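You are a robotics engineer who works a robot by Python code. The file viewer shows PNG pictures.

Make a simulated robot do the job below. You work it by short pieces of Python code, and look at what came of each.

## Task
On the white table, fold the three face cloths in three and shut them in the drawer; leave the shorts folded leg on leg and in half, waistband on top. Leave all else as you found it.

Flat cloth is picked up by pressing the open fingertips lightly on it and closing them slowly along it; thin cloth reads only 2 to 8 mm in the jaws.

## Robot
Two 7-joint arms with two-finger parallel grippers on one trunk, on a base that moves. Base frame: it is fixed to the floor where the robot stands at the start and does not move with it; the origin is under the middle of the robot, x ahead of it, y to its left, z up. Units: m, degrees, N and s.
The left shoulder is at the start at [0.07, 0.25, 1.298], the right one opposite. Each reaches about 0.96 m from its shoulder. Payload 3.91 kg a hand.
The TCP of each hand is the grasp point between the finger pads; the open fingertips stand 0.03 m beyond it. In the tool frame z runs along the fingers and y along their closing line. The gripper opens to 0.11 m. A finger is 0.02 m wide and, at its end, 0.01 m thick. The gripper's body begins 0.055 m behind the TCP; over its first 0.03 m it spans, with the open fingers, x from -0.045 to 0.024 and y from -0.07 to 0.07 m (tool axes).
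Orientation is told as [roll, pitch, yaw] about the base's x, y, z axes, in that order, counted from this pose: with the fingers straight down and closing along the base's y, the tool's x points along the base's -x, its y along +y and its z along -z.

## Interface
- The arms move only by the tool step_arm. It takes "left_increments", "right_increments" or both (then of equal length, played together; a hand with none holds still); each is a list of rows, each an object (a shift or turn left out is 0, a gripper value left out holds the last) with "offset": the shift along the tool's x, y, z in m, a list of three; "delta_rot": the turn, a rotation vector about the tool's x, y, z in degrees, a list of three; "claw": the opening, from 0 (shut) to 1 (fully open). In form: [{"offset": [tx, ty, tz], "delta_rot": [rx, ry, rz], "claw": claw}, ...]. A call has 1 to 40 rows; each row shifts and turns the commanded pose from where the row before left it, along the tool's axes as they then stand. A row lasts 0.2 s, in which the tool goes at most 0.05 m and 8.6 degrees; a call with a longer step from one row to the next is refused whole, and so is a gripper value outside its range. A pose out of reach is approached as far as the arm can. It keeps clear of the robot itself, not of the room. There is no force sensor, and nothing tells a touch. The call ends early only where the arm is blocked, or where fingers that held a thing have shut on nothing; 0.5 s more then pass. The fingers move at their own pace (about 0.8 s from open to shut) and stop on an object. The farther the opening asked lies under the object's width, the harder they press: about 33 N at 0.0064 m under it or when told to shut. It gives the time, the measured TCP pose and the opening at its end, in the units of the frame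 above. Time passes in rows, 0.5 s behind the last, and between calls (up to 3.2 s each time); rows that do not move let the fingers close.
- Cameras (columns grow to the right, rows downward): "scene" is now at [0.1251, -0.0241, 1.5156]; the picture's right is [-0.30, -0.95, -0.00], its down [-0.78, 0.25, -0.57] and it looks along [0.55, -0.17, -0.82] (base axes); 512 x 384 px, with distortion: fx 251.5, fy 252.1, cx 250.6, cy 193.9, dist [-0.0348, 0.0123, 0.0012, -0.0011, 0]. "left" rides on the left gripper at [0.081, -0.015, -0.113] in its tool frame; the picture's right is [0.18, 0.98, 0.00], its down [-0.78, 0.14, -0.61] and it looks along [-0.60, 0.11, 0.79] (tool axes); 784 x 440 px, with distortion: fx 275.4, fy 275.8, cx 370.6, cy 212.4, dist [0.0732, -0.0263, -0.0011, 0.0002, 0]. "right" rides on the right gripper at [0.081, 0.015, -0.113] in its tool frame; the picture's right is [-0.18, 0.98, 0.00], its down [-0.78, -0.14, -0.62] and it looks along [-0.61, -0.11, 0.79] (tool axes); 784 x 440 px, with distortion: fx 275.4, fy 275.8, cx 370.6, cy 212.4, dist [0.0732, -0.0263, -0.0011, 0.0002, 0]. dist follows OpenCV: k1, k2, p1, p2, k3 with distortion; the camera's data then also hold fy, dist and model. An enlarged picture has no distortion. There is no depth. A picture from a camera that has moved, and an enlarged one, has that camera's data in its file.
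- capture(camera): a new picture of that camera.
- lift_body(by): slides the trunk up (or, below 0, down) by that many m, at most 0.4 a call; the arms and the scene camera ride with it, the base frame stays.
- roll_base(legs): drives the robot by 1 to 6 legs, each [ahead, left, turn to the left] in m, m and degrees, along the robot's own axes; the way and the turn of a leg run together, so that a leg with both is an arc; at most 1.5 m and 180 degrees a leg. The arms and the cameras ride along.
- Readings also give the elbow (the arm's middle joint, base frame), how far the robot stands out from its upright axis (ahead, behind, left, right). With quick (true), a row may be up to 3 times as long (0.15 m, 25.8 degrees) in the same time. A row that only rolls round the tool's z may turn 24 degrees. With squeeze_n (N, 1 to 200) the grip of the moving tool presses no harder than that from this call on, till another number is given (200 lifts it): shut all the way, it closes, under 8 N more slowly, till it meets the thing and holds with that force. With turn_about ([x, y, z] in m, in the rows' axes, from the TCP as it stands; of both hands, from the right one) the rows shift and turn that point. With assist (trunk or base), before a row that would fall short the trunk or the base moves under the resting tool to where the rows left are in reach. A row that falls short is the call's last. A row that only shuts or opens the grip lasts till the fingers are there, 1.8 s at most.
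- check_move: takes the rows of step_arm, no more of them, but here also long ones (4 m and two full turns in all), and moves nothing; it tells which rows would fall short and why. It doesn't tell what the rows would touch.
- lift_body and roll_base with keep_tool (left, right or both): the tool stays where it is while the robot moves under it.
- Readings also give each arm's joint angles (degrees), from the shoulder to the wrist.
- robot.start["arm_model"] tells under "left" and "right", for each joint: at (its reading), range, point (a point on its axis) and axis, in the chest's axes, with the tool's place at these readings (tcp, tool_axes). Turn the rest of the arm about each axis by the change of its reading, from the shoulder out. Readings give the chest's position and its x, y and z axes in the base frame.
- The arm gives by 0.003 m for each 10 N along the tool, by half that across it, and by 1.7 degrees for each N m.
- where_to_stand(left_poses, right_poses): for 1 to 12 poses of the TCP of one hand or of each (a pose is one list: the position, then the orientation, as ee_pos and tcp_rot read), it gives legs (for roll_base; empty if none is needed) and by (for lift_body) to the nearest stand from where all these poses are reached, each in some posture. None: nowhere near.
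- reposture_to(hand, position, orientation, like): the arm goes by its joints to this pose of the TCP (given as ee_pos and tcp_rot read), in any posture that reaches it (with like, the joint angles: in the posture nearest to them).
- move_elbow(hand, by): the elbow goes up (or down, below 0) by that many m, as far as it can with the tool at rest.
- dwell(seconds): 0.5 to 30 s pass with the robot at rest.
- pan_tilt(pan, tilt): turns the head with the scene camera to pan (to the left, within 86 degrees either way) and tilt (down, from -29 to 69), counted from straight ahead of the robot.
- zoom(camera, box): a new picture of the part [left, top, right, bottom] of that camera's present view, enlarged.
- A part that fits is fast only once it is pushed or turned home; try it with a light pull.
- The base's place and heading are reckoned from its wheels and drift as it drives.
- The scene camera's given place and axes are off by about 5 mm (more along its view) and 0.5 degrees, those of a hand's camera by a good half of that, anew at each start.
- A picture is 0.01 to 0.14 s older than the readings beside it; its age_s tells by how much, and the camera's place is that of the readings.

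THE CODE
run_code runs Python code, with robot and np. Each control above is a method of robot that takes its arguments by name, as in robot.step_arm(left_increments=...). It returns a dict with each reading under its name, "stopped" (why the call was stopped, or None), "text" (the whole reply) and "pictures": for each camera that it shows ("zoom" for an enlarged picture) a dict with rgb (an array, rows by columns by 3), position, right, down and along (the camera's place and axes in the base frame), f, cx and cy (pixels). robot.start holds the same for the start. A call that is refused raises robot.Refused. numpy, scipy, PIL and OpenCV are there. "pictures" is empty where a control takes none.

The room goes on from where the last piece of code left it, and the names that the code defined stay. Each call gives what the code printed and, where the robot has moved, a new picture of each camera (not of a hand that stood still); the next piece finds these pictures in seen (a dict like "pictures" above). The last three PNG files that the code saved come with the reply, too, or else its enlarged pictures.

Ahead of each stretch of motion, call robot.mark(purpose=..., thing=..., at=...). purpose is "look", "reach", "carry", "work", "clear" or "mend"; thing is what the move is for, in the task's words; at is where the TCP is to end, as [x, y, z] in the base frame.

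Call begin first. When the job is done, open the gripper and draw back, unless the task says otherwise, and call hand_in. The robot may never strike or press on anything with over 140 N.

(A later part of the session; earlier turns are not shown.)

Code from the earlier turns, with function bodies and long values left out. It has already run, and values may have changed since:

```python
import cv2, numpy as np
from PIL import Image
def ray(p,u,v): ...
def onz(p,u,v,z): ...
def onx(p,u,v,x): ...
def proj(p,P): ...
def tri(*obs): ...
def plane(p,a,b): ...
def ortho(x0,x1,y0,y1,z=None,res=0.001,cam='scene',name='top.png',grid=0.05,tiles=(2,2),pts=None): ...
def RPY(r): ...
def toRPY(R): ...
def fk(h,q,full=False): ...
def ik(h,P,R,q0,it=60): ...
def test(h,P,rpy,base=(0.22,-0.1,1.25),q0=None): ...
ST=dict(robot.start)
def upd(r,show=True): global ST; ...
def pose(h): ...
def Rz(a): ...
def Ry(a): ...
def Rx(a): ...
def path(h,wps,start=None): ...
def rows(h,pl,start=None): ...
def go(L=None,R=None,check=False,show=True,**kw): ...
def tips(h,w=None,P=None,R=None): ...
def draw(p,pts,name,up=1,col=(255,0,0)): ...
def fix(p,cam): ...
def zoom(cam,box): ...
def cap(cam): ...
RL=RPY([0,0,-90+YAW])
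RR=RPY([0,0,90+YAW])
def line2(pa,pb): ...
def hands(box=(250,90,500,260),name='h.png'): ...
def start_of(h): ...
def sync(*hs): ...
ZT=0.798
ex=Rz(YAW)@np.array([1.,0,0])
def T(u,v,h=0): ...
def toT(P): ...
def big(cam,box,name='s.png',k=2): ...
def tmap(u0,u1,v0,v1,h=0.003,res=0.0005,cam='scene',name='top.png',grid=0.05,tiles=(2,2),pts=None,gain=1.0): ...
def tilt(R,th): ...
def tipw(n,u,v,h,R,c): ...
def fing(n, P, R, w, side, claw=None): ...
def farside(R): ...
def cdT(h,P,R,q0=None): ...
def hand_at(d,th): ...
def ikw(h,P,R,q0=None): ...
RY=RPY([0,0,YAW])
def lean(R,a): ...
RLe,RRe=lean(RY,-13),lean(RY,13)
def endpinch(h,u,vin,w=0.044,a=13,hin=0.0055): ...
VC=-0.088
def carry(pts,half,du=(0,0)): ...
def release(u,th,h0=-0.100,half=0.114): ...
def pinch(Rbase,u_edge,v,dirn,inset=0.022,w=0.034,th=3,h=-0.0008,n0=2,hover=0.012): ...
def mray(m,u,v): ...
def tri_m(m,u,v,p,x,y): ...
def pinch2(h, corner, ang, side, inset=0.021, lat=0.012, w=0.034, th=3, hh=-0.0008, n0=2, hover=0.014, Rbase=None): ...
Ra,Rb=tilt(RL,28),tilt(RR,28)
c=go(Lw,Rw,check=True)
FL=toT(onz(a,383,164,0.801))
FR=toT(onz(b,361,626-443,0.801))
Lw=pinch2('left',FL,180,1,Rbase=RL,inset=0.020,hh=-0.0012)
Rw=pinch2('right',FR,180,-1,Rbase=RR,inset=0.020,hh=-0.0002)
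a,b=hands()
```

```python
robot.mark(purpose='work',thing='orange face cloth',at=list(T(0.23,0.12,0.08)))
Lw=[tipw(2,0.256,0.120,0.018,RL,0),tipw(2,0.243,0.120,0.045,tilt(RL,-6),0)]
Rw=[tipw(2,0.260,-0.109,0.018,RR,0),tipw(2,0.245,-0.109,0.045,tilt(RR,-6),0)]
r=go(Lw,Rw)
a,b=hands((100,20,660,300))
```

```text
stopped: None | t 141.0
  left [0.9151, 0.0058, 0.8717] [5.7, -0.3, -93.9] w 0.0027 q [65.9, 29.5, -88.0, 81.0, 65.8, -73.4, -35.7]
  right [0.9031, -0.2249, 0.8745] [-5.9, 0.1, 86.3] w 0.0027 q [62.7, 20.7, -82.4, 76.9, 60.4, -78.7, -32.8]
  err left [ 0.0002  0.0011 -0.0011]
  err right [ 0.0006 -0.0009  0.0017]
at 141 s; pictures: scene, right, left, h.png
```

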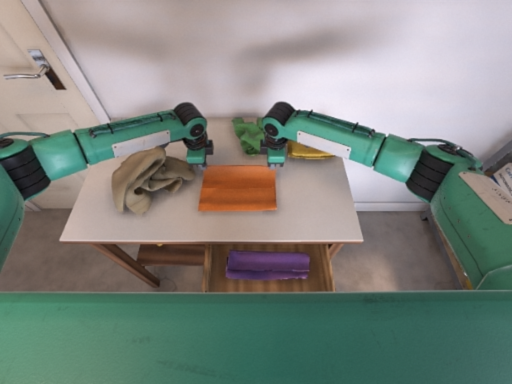

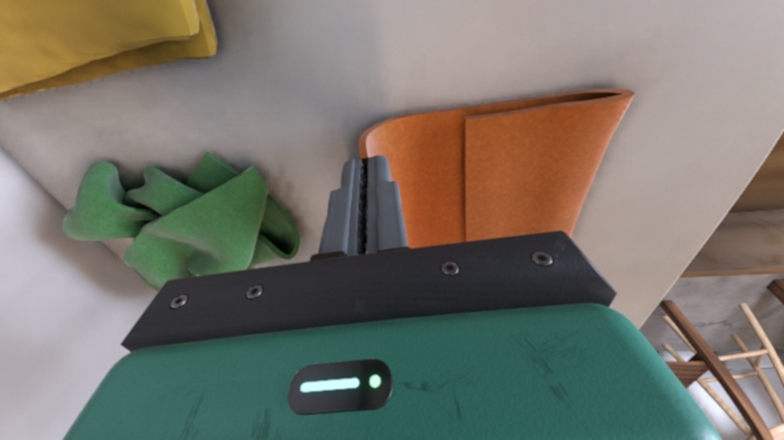

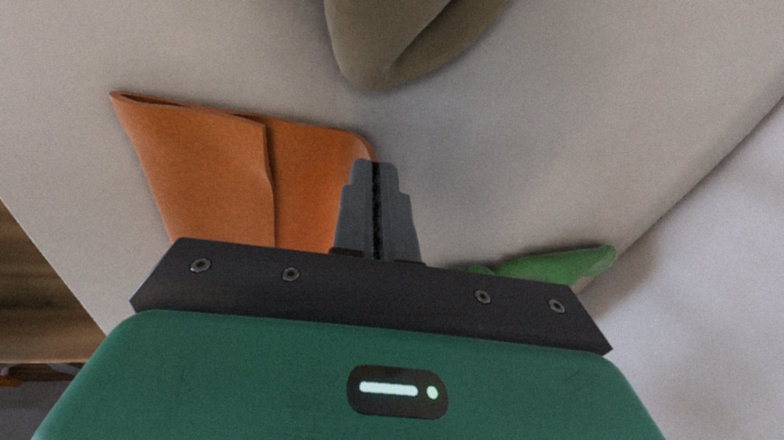

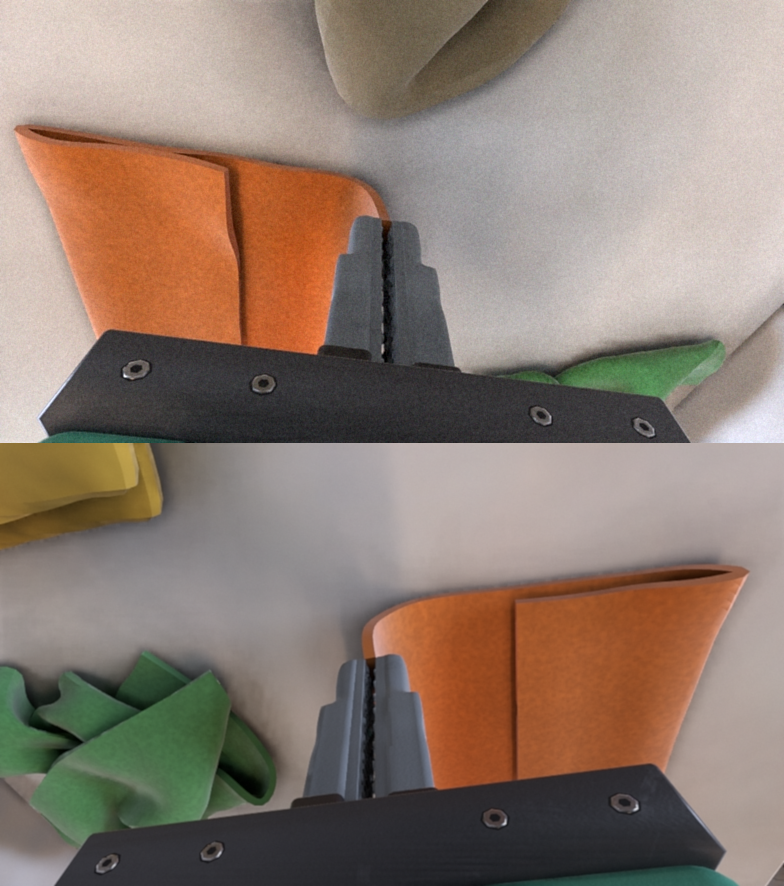

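```python
Lw=[tipw(n,u,0.120,h,tilt(RL,th),0) for n,u,h,th in[(2,0.208,0.072,-14),(2,0.168,0.074,-23),(2,0.134,0.052,-31),(2,0.115,0.021,-36)]]
Rw=[tipw(n,u,-0.109,h,tilt(RR,th),0) for n,u,h,th in[(2,0.212,0.070,-14),(2,0.173,0.071,-23),(2,0.140,0.050,-31),(2,0.122,0.020,-36)]]
robot.mark(purpose='work',thing='orange face cloth',at=list(Lw[-1][1]))
r=go(Lw,Rw)
m=tmap(0.03,0.33,-0.2,0.2)
a,b=hands((170,60,590,280))
```

```text
stopped: None | t 143.1
  left [0.7728, 0.0144, 0.8423] [35.7, -0.4, -93.6] w 0.0027 q [53.7, 41.1, -98.1, 114.4, 13.0, -71.7, 2.4]
  right [0.7657, -0.2168, 0.8428] [-35.6, -0.1, 86.4] w 0.0025 q [51.3, 30.9, -94.2, 109.6, 13.6, -78.0, 0.9]
  err left [ 0.0001  0.0008 -0.001 ]
  err right [ 0.0004 -0.0015  0.0005]
at 143 s; pictures: scene, right, left, top.png, h.png
```

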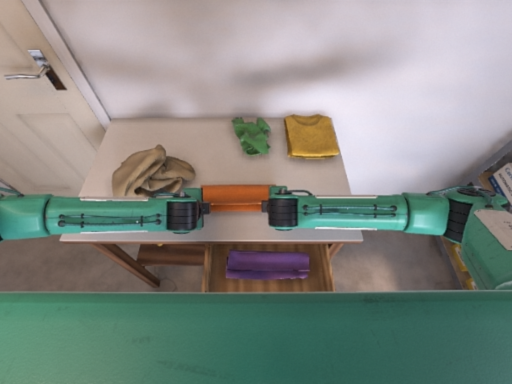

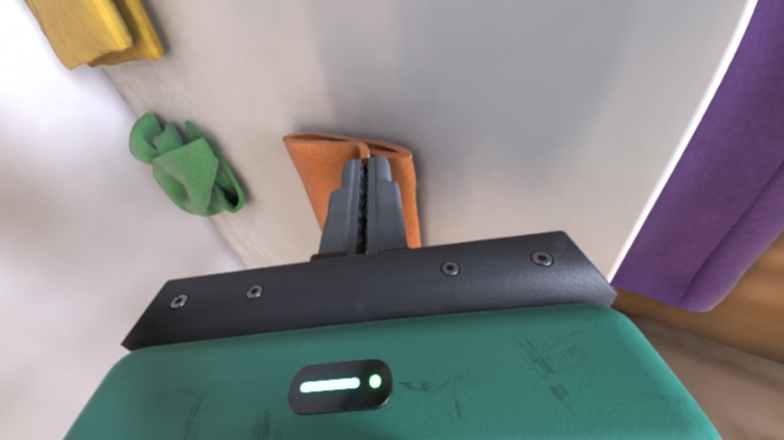

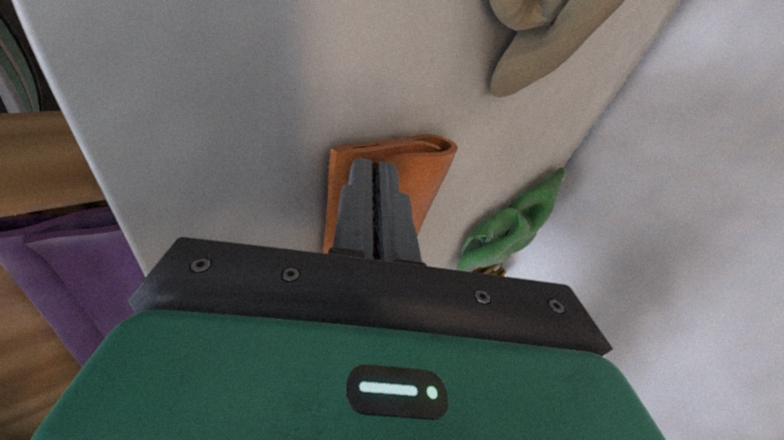

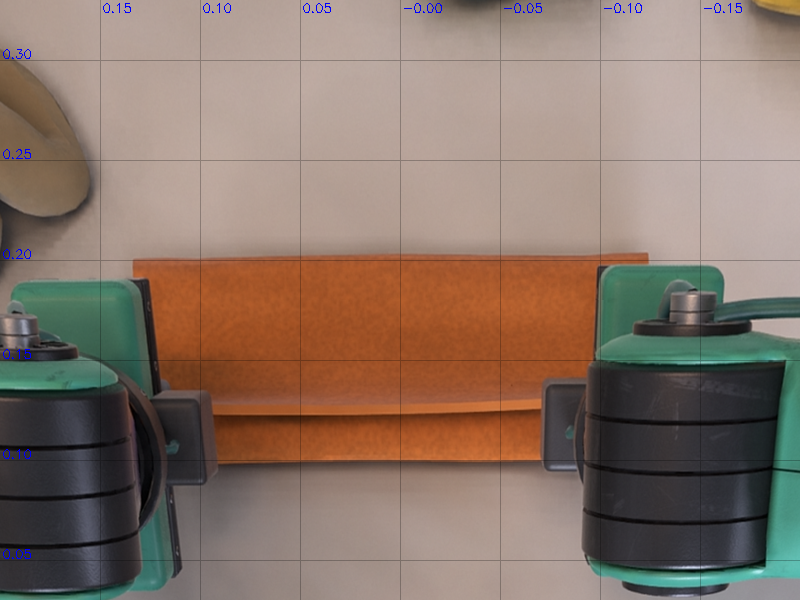

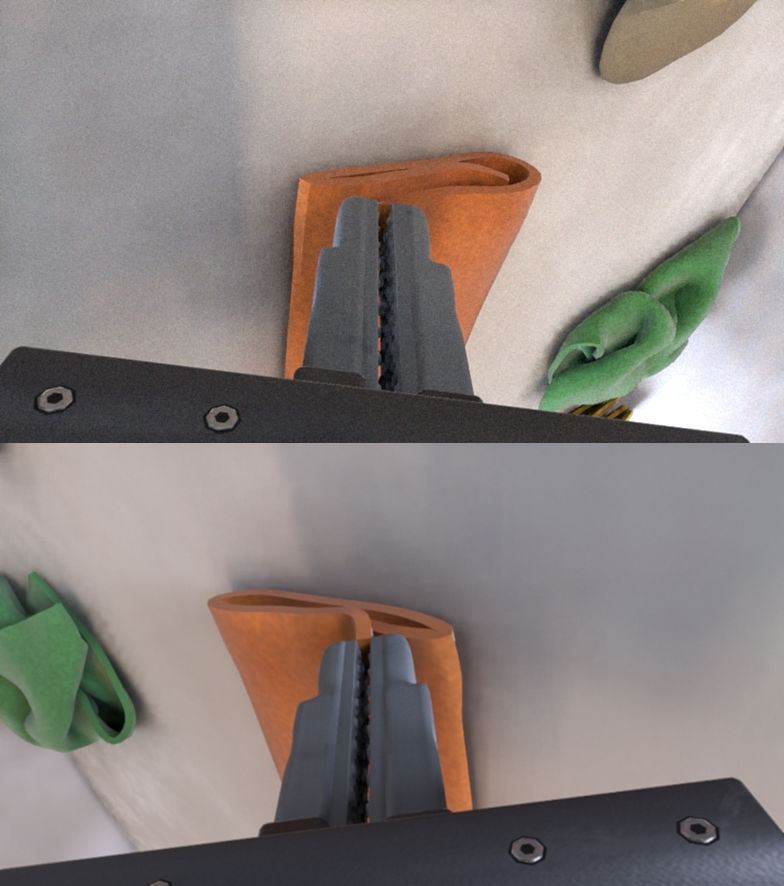

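```python
Ra,Rb=tilt(RL,-36),tilt(RR,-36)
Lw=[tipw(2,0.107,0.120,0.021,Ra,0),tipw(2,0.107,0.120,0.026,Ra,0.18),tipw(2,0.090,0.122,0.050,Rz(10)@tilt(RL,-32),0.25),tipw(12,0.147,0.122,0.05,RLe,0.40)]
Rw=[tipw(2,0.112,-0.109,0.021,Rb,0),tipw(2,0.112,-0.109,0.026,Rb,0.18),tipw(2,0.095,-0.111,0.050,Rz(-10)@tilt(RR,-32),0.25),tipw(12,0.149,-0.112,0.05,RRe,0.40)]
c=go(Lw,Rw,check=True)
if 'every row' in c['text']:
    robot.mark(purpose='reach',thing='orange face cloth',at=list(Lw[-1][1]))
    r=go(Lw,Rw)
    m=tmap(0.03,0.33,-0.2,0.2)
    a,b=hands((130,0,630,280))
```

```text
maxstep 0.016 7.5 every row is in reach
stopped: None | t 147.3
  left [0.823, 0.0205, 0.876] [-13.3, 0.2, -3.6] w 0.0428 q [44.4, 37.5, -62.3, 97.1, 63.7, -80.4, 49.8]
  right [0.8101, -0.2289, 0.8779] [13.0, 0.1, -3.6] w 0.0427 q [37.9, 24.6, -52.0, 94.6, 52.6, -90.1, 50.2]
  err left [ 0.0002  0.0012 -0.0012]
  err right [ 0.0009 -0.001   0.0007]
at 147 s; pictures: scene, right, left, top.png, h.png
```

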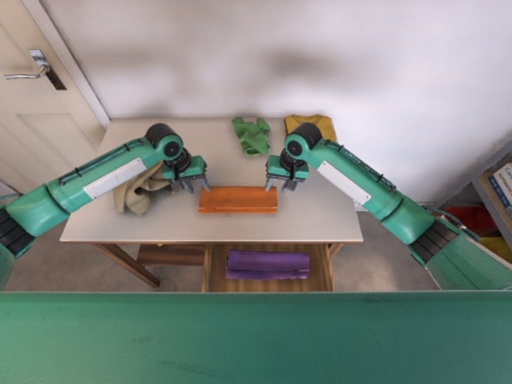

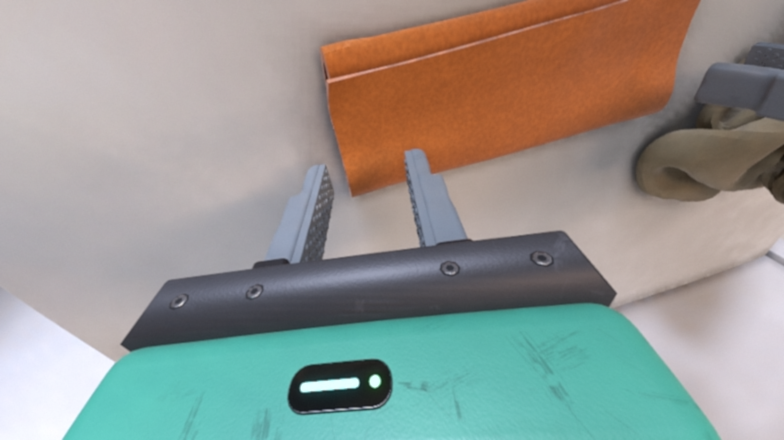

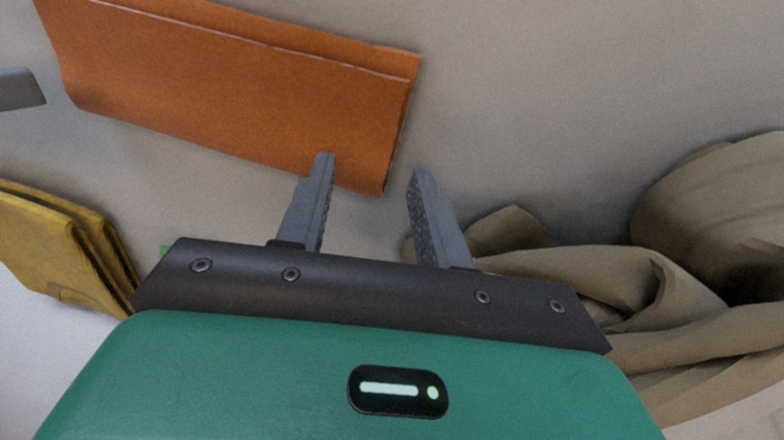

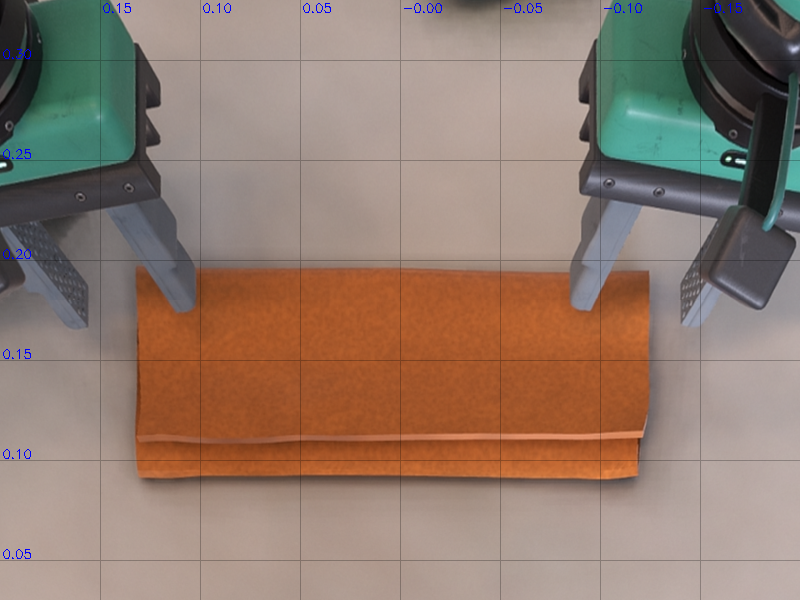

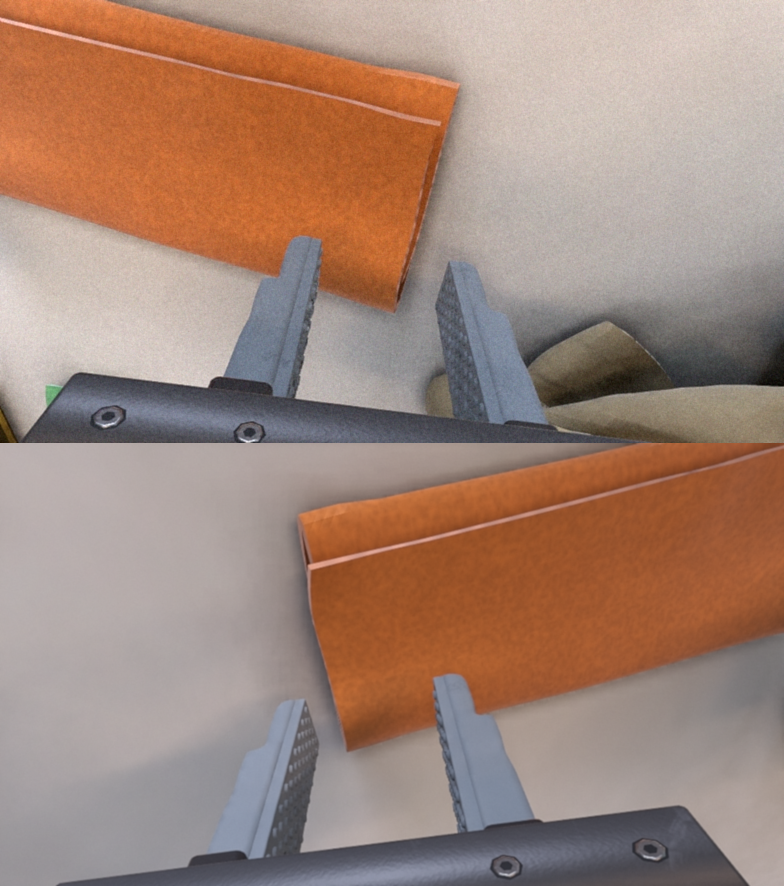

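```python
print(toT(onz(a,459,84,0.803)),toT(onz(a,397,309,0.806)),toT(onz(b,301,515-443,0.806)),toT(onz(b,346,750-443,0.806)))
Lw=endpinch('left',0.143,0.101);Rw=endpinch('right',0.143,-0.091,hin=0.0065)
r=go(Lw,Rw)
robot.mark(purpose='carry',thing='orange face cloth',at=list(T(-0.125,0.015,-0.07)))
Lw=[tipw(2,0.143,0.107,0.02,lean(RY,-13),0),tipw(3,0.13,0.104,0.055,lean(RY,-10),0)]
Rw=[tipw(2,0.143,-0.097,0.02,lean(RY,13),0),tipw(3,0.13,-0.102,0.055,lean(RY,10),0)]
if min(ST['left_grip_width'],ST['right_grip_width'])>0.004: r=go(Lw,Rw)
a,b=hands((130,0,630,280))
s=big('scene',[180,150,300,240])
```

```text
[0.0884 0.1316 0.005 ] [0.187  0.1296 0.008 ] [ 0.0898 -0.1161  0.008 ] [ 0.19   -0.1223  0.008 ]
stopped: None | t 149.9
  left [0.8189, 0.0062, 0.8344] [-13.1, 0.0, -3.8] w 0.0084 q [41.9, 34.6, -63.8, 93.0, 60.4, -77.0, 48.8]
  right [0.8047, -0.2136, 0.8364] [13.0, -0.2, -3.5] w 0.0066 q [36.1, 22.7, -54.6, 90.6, 49.9, -85.3, 49.4]
  err left [0.0011 0.0028 0.0028]
  err right [ 0.0004 -0.0022  0.0038]
stopped: None | t 151.4
  left [0.8052, 0.0026, 0.882] [-10.4, 0.3, -3.8] w 0.0071 q [44.4, 35.7, -63.2, 100.2, 60.5, -84.2, 54.5]
  right [0.7921, -0.2167, 0.8836] [10.2, 0.1, -3.6] w 0.0064 q [38.1, 24.0, -54.2, 97.8, 50.4, -93.1, 54.4]
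  err left [ 0.0006  0.0018 -0.0005]
  err right [ 0.0011 -0.0015  0.0011]
at 151 s; pictures: scene, right, left, h.png, s.png
```

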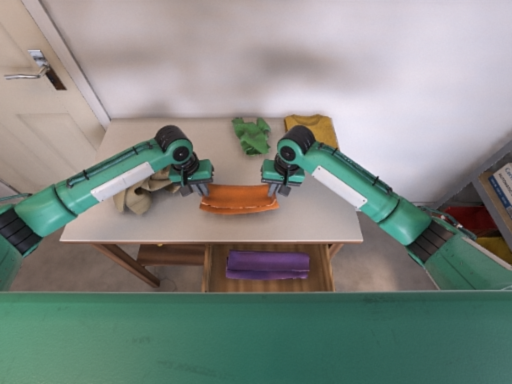

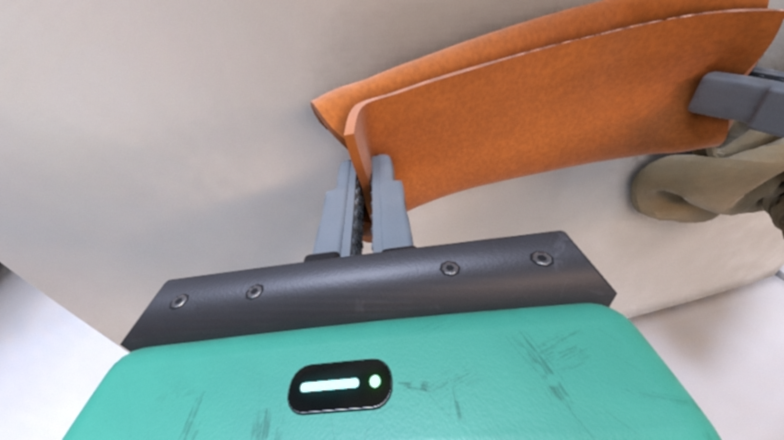

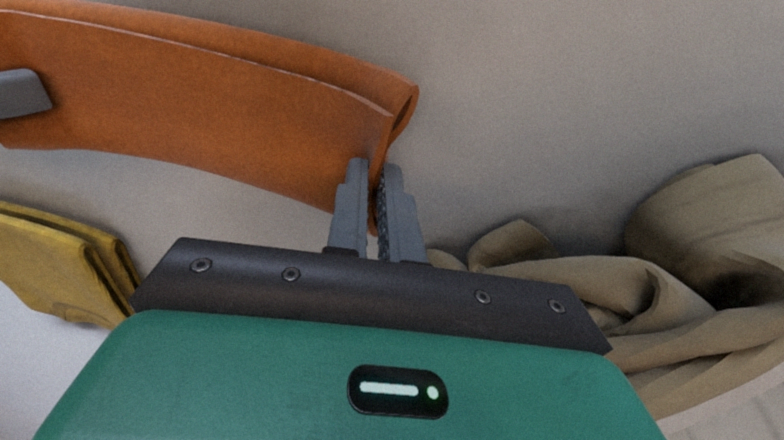

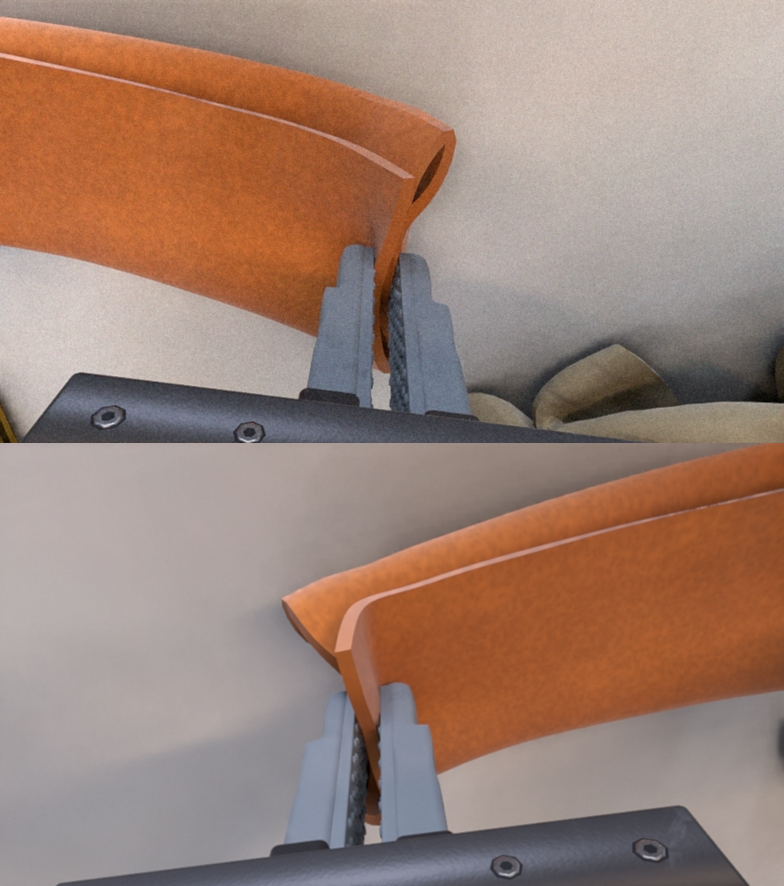

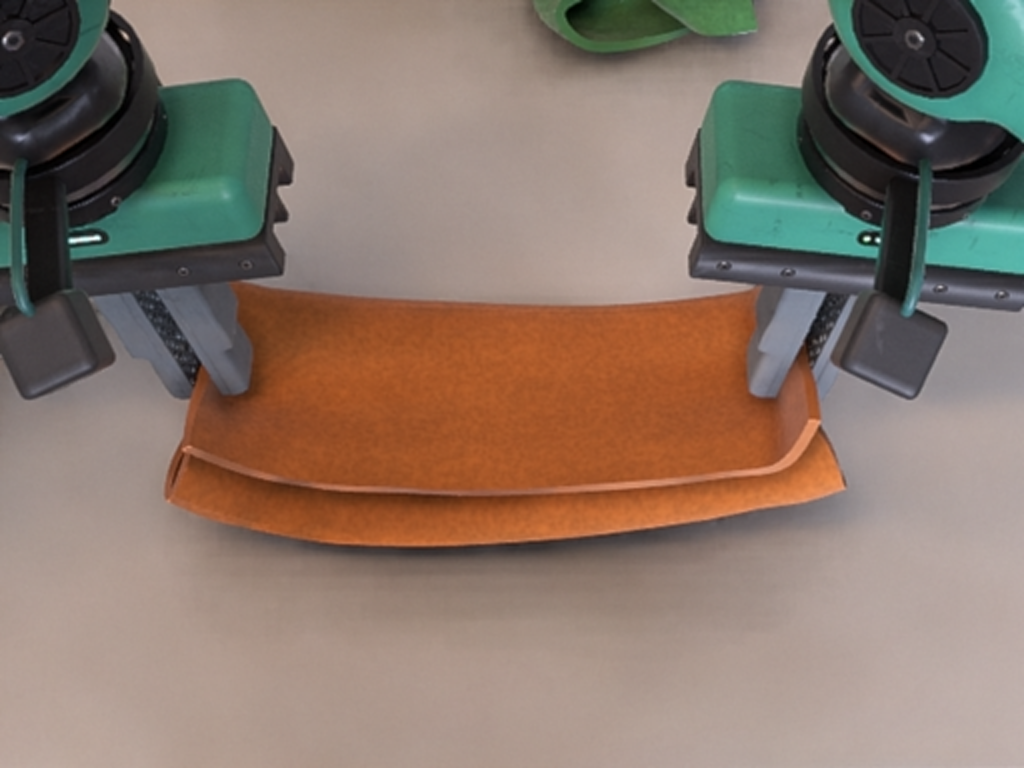

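```python
Lw,Rw=carry([(4,0.03,-0.03,0.07,8,0),(5,-0.115,VC,0.035,4,0),(5,-0.146,VC,-0.075,0,0),(2,-0.146,VC,-0.101,0,0),(4,-0.110,VC,-0.101,0,-3)],0.107)
c=go(Lw,Rw,check=True)
if 'every row' in c['text']:
    r=go(Lw,Rw)
    s=big('scene',[190,205,350,300])
```

```text
maxstep 0.038 0.8 every row is in reach
stopped: None | t 155.8
  left [0.5576, -0.0736, 0.7273] [-0.8, -2.7, -3.7] w 0.0045 q [26.5, 27.3, -86.3, 109.1, 25.6, -83.1, 83.4]
  right [0.5449, -0.2883, 0.7289] [0.5, -2.7, -3.7] w 0.0064 q [10.8, 40.8, -66.8, 115.6, 23.0, -80.2, 67.3]
  err left [-0.0002  0.0004  0.0003]
  err right [ 0.0005 -0.0007  0.0019]
at 156 s; pictures: scene, right, left, s.png
```

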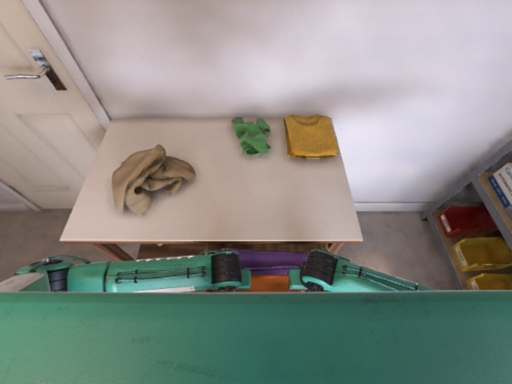

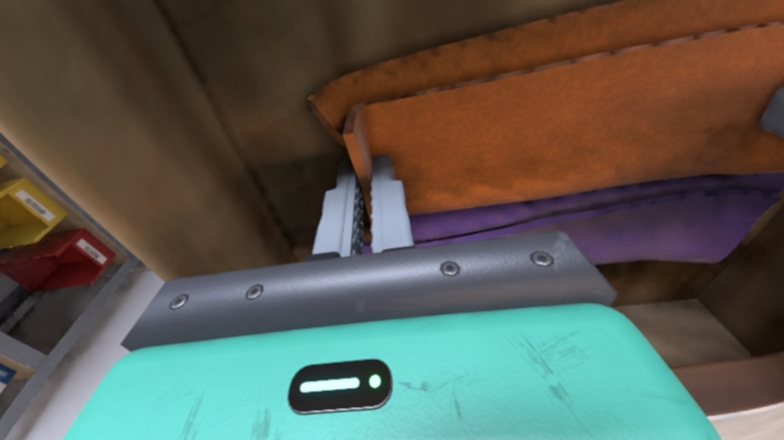

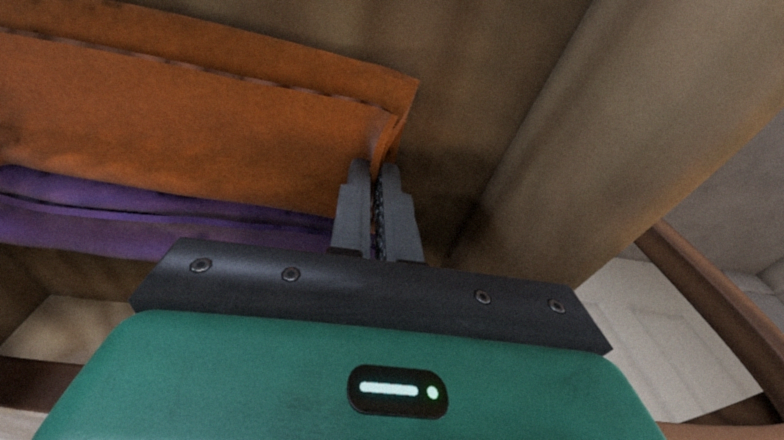

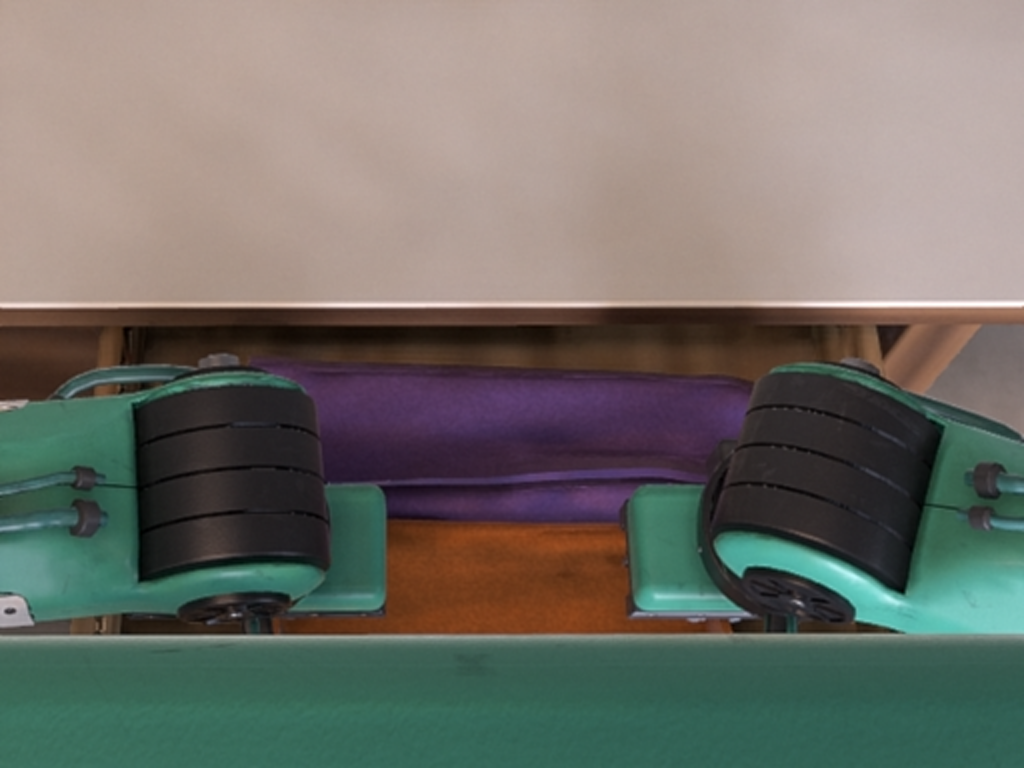

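```python
Lw,Rw=carry([(2,-0.123,VC,-0.101,0,0)],0.107)
L2,R2=release(-0.123,0,h0=-0.101,half=0.107)
L2[-1]=tipw(4,-0.125,VC+0.135,0.035,RY,0.35);R2[-1]=tipw(4,-0.125,VC-0.135,0.035,RY,0.35)
robot.mark(purpose='clear',thing='orange face cloth',at=list(L2[-1][1]))
r=go(Lw+L2,Rw+R2)
s=big('scene',[190,205,350,300])
g=big('scene',[215,105,291,162],name='g.png')
```

```text
stopped: None | t 158.4
  left [0.5468, -0.0433, 0.8632] [-0.2, 0.2, -3.8] w 0.0386 q [32.0, 32.4, -80.8, 129.4, 37.4, -99.7, 87.6]
  right [0.5301, -0.3172, 0.8632] [-0.2, 0.1, -3.6] w 0.0389 q [15.3, 48.8, -61.2, 135.5, 35.6, -95.7, 71.0]
  err left [0.0006 0.0019 0.0002]
  err right [ 0.0009 -0.0025  0.0002]
at 158 s; pictures: scene, right, left, s.png, g.png
```

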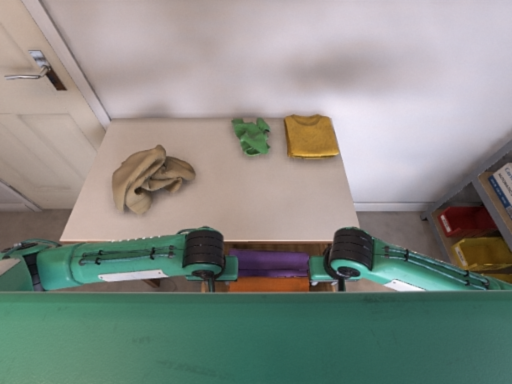

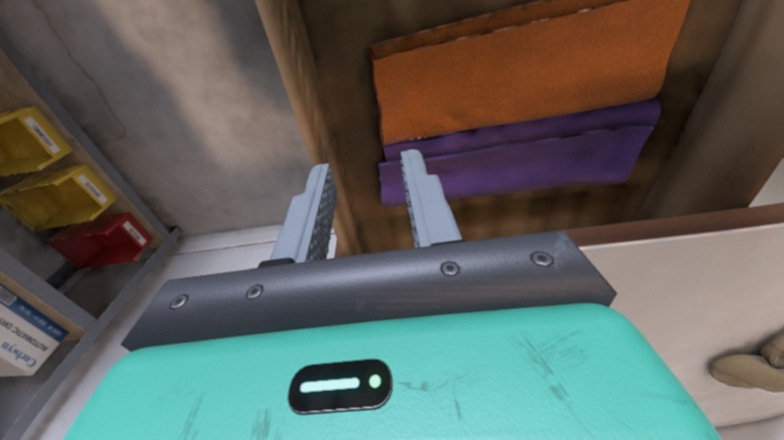

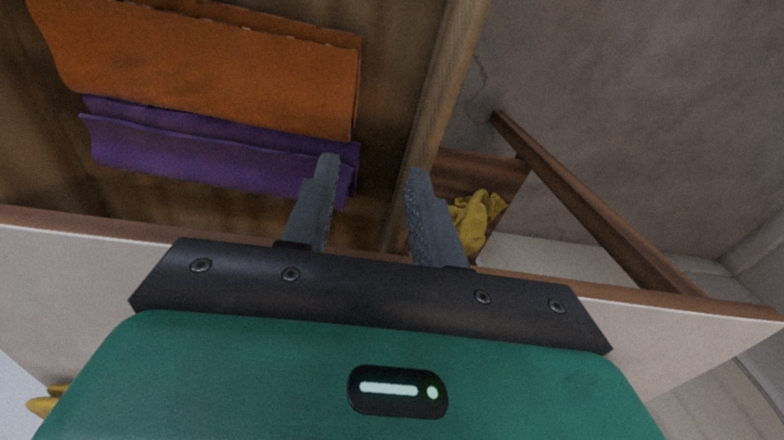

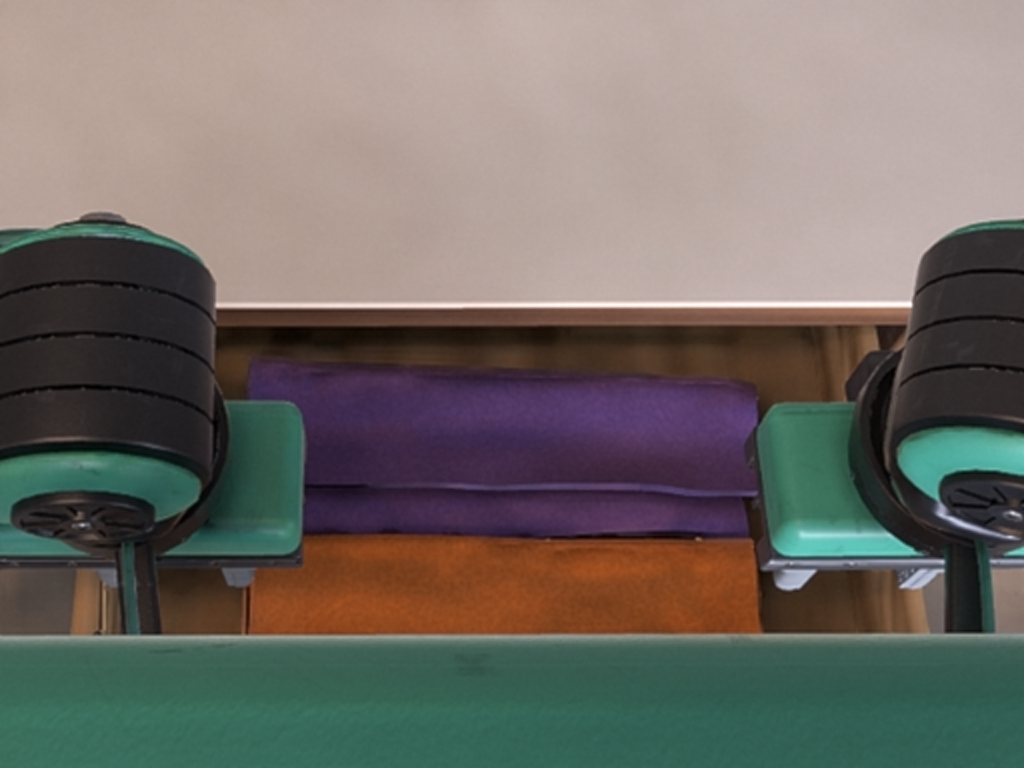

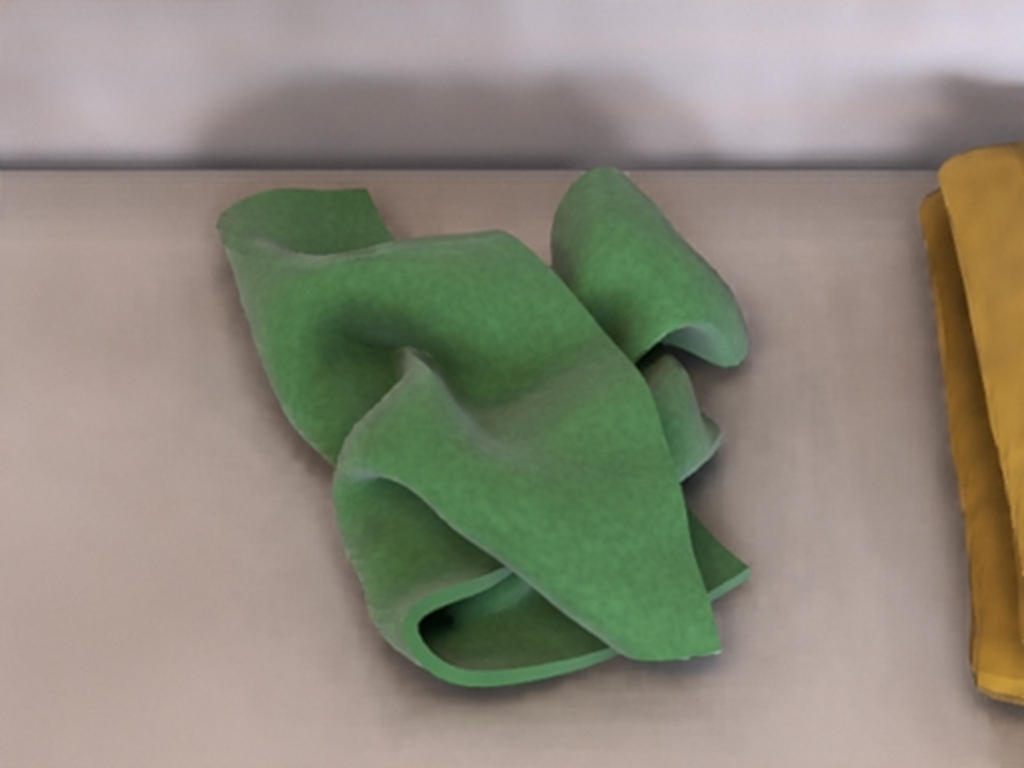

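```python
for hh in(0.005,0.015,0.025): print(toT(onz(g,718,652,ZT+hh)),toT(onz(g,620,655,ZT+hh)))
Rw=[tipw(5,0.03,-0.17,0.085,Rz(35)@RY,0.33),tipw(9,0.325,-0.092,0.055,tilt(RR,-8),0.33)]
Lw=[tipw(5,-0.04,0.13,0.09,Rz(-35)@RY,0.33),tipw(9,0.03,0.21,0.11,RL,0.33)]
c=go(Lw,Rw,check=True)
if 'every row' in c['text']:
    robot.mark(purpose='reach',thing='green face cloth',at=list(T(0.34,-0.092,0.03)))
    r=go(Lw,Rw)
    b=big('right',[170,30,530,260],k=1)
```

```text
[ 0.3421 -0.1043  0.005 ] [ 0.341 -0.077  0.005]
[ 0.3332 -0.1033  0.015 ] [ 0.3322 -0.0764  0.015 ]
[ 0.3244 -0.1023  0.025 ] [ 0.3233 -0.0758  0.025 ]
maxstep 0.036 7.0 every row is in reach
stopped: None | t 161.9
  left [0.7117, 0.1105, 0.9365] [-0.3, 0.0, -93.9] w 0.0357 q [57.0, 56.3, -80.4, 122.8, 65.1, -84.6, -24.1]
  right [0.9836, -0.2127, 0.8835] [-7.9, 0.1, 86.5] w 0.0358 q [61.6, 10.2, -71.3, 56.9, 54.1, -79.2, -46.0]
  err left [ 0.0006  0.0028 -0.0015]
  err right [ 0.0012 -0.0007  0.0008]
at 162 s; pictures: scene, right, left, s.png
```

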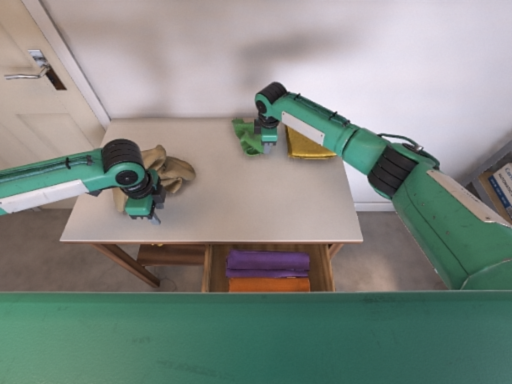

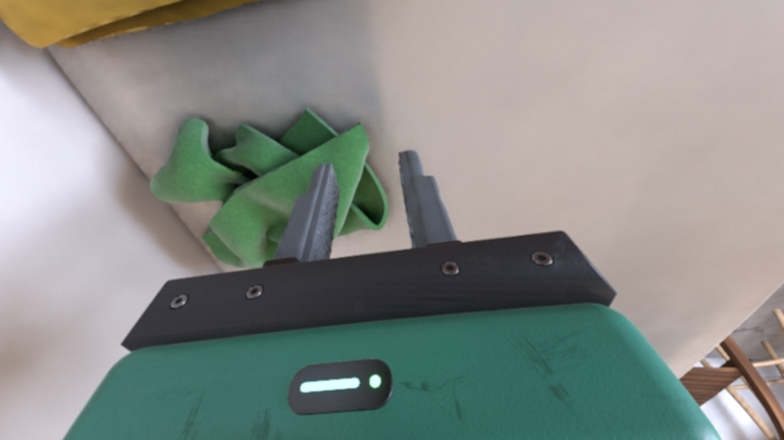

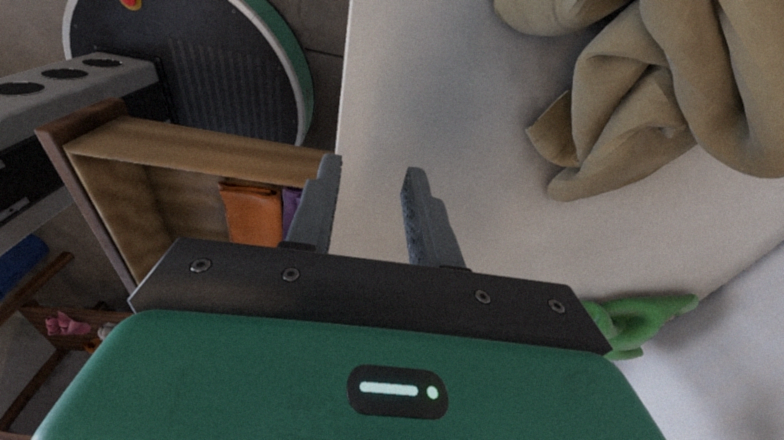

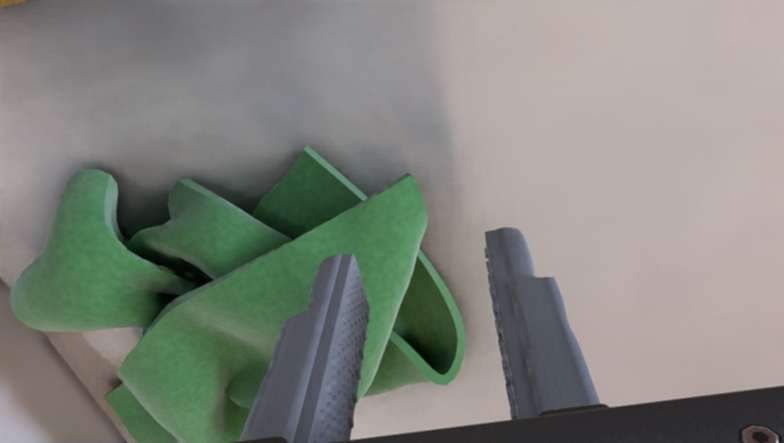

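```python
for n,p1,p2 in(('G3',(718,652),(409,174)),('fold',(620,655),(428,213)),('G1',(748,572),(307,147)),('flap far',(500,232),(120,372))):
    X,e=tri((g,*p1),(b,*p2));print(n,toT(X),np.round(e,4))
print(toT(onz(b,365,198,ZT+0.003)),toT(onz(b,422,252,ZT+0.003)),toT(onz(b,255,215,ZT+0.003)))
b2=big('right',[270,90,400,190],k=1)
```

```text
G3 [ 0.3363 -0.1049  0.0099] [0.0016 0.0016]
fold [ 0.3372 -0.0818  0.0024] [0.0067 0.0067]
G1 [ 0.3747 -0.1158  0.0001] [0.0019 0.0019]
flap far [ 0.4756 -0.0442  0.0354] [0.0011 0.0011]
[ 0.3556 -0.0968  0.003 ] [ 0.3382 -0.072   0.003 ] [ 0.4021 -0.0952  0.003 ]
at 162 s; pictures: s.png
```

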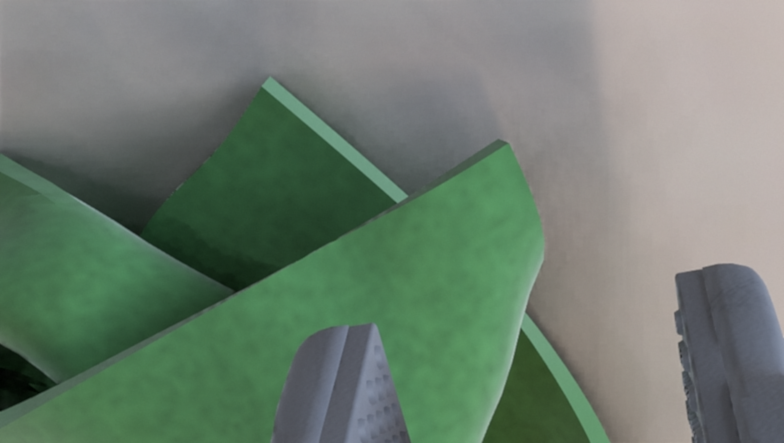

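```python
Rw=pinch2('right',(0.335,-0.104),0,1,inset=0.019,lat=0.010,hh=0.003,th=4,hover=0.025)
r=go(None,Rw)
b=big('right',[250,90,500,260],k=1,name='b.png')
if ST['right_grip_width']>0.002:
    Rw=[tipw(3,0.335,-0.095,0.06,RR,0),tipw(4,0.28,-0.09,0.18,RR,0),tipw(5,0.19,-0.07,0.29,RR,0)]
    robot.mark(purpose='work',thing='green face cloth',at=list(Rw[-1][1]))
    r=go(None,Rw)
    s=big('scene',[190,95,350,215])
```

```text
stopped: None | t 164.3
  left [0.7124, 0.1107, 0.9365] [-0.4, -0.1, -93.8] w 0.0357 q [57.0, 56.2, -80.4, 122.6, 65.2, -84.6, -24.1]
  right [1.0133, -0.2161, 0.8328] [-4.1, 0.2, 86.3] w 0.005 q [62.4, 0.1, -69.8, 32.1, 56.3, -73.1, -58.5]
  err right [ 0.002  -0.0003  0.001 ]
stopped: None | t 167.7
  left [0.7126, 0.1105, 0.9364] [-0.4, -0.1, -93.8] w 0.0357 q [57.0, 56.2, -80.4, 122.6, 65.2, -84.6, -24.1]
  right [0.8539, -0.1832, 1.1182] [-0.1, 0.2, 86.5] w 0.0048 q [80.2, 20.7, -75.0, 91.8, 80.7, -101.6, -21.2]
  err right [ 0.0007 -0.0014  0.0002]
at 168 s; pictures: scene, right, b.png, s.png
```

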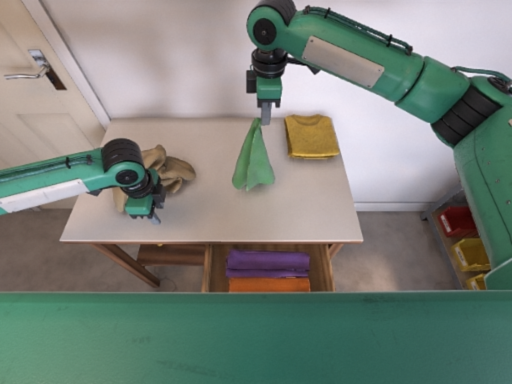

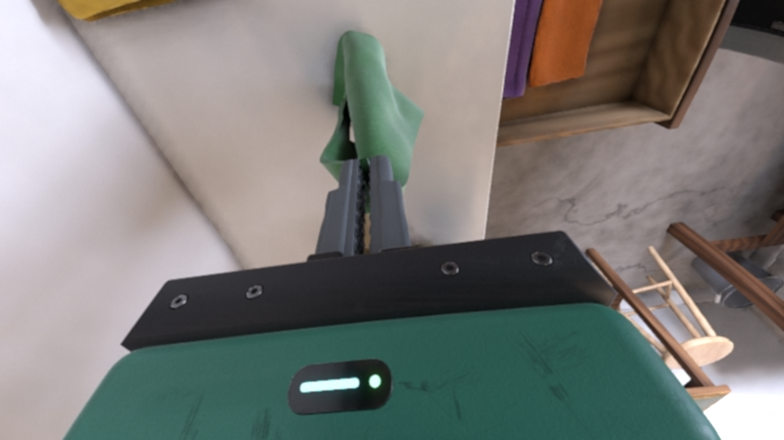

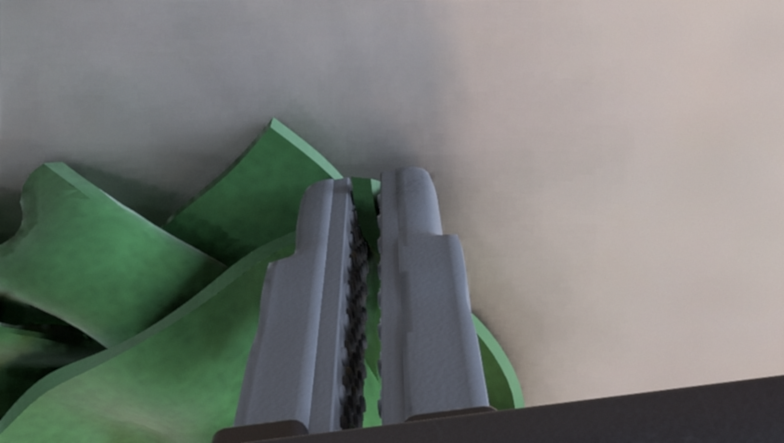

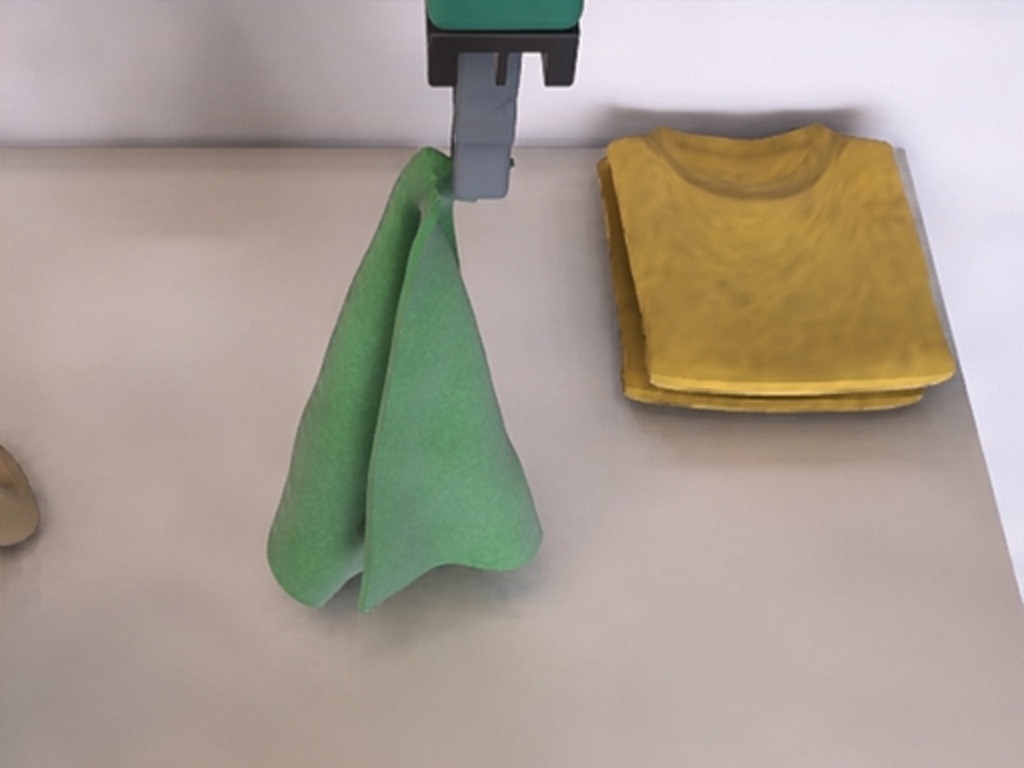

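```python
l=cap('left');Image.fromarray(np.clip(l['rgb']*1.6,0,255).astype(np.uint8)).save('l.png')
b=big('right',[270,10,490,230],k=2,name='b.png')
```

```text
at 171 s; pictures: l.png, b.png
```

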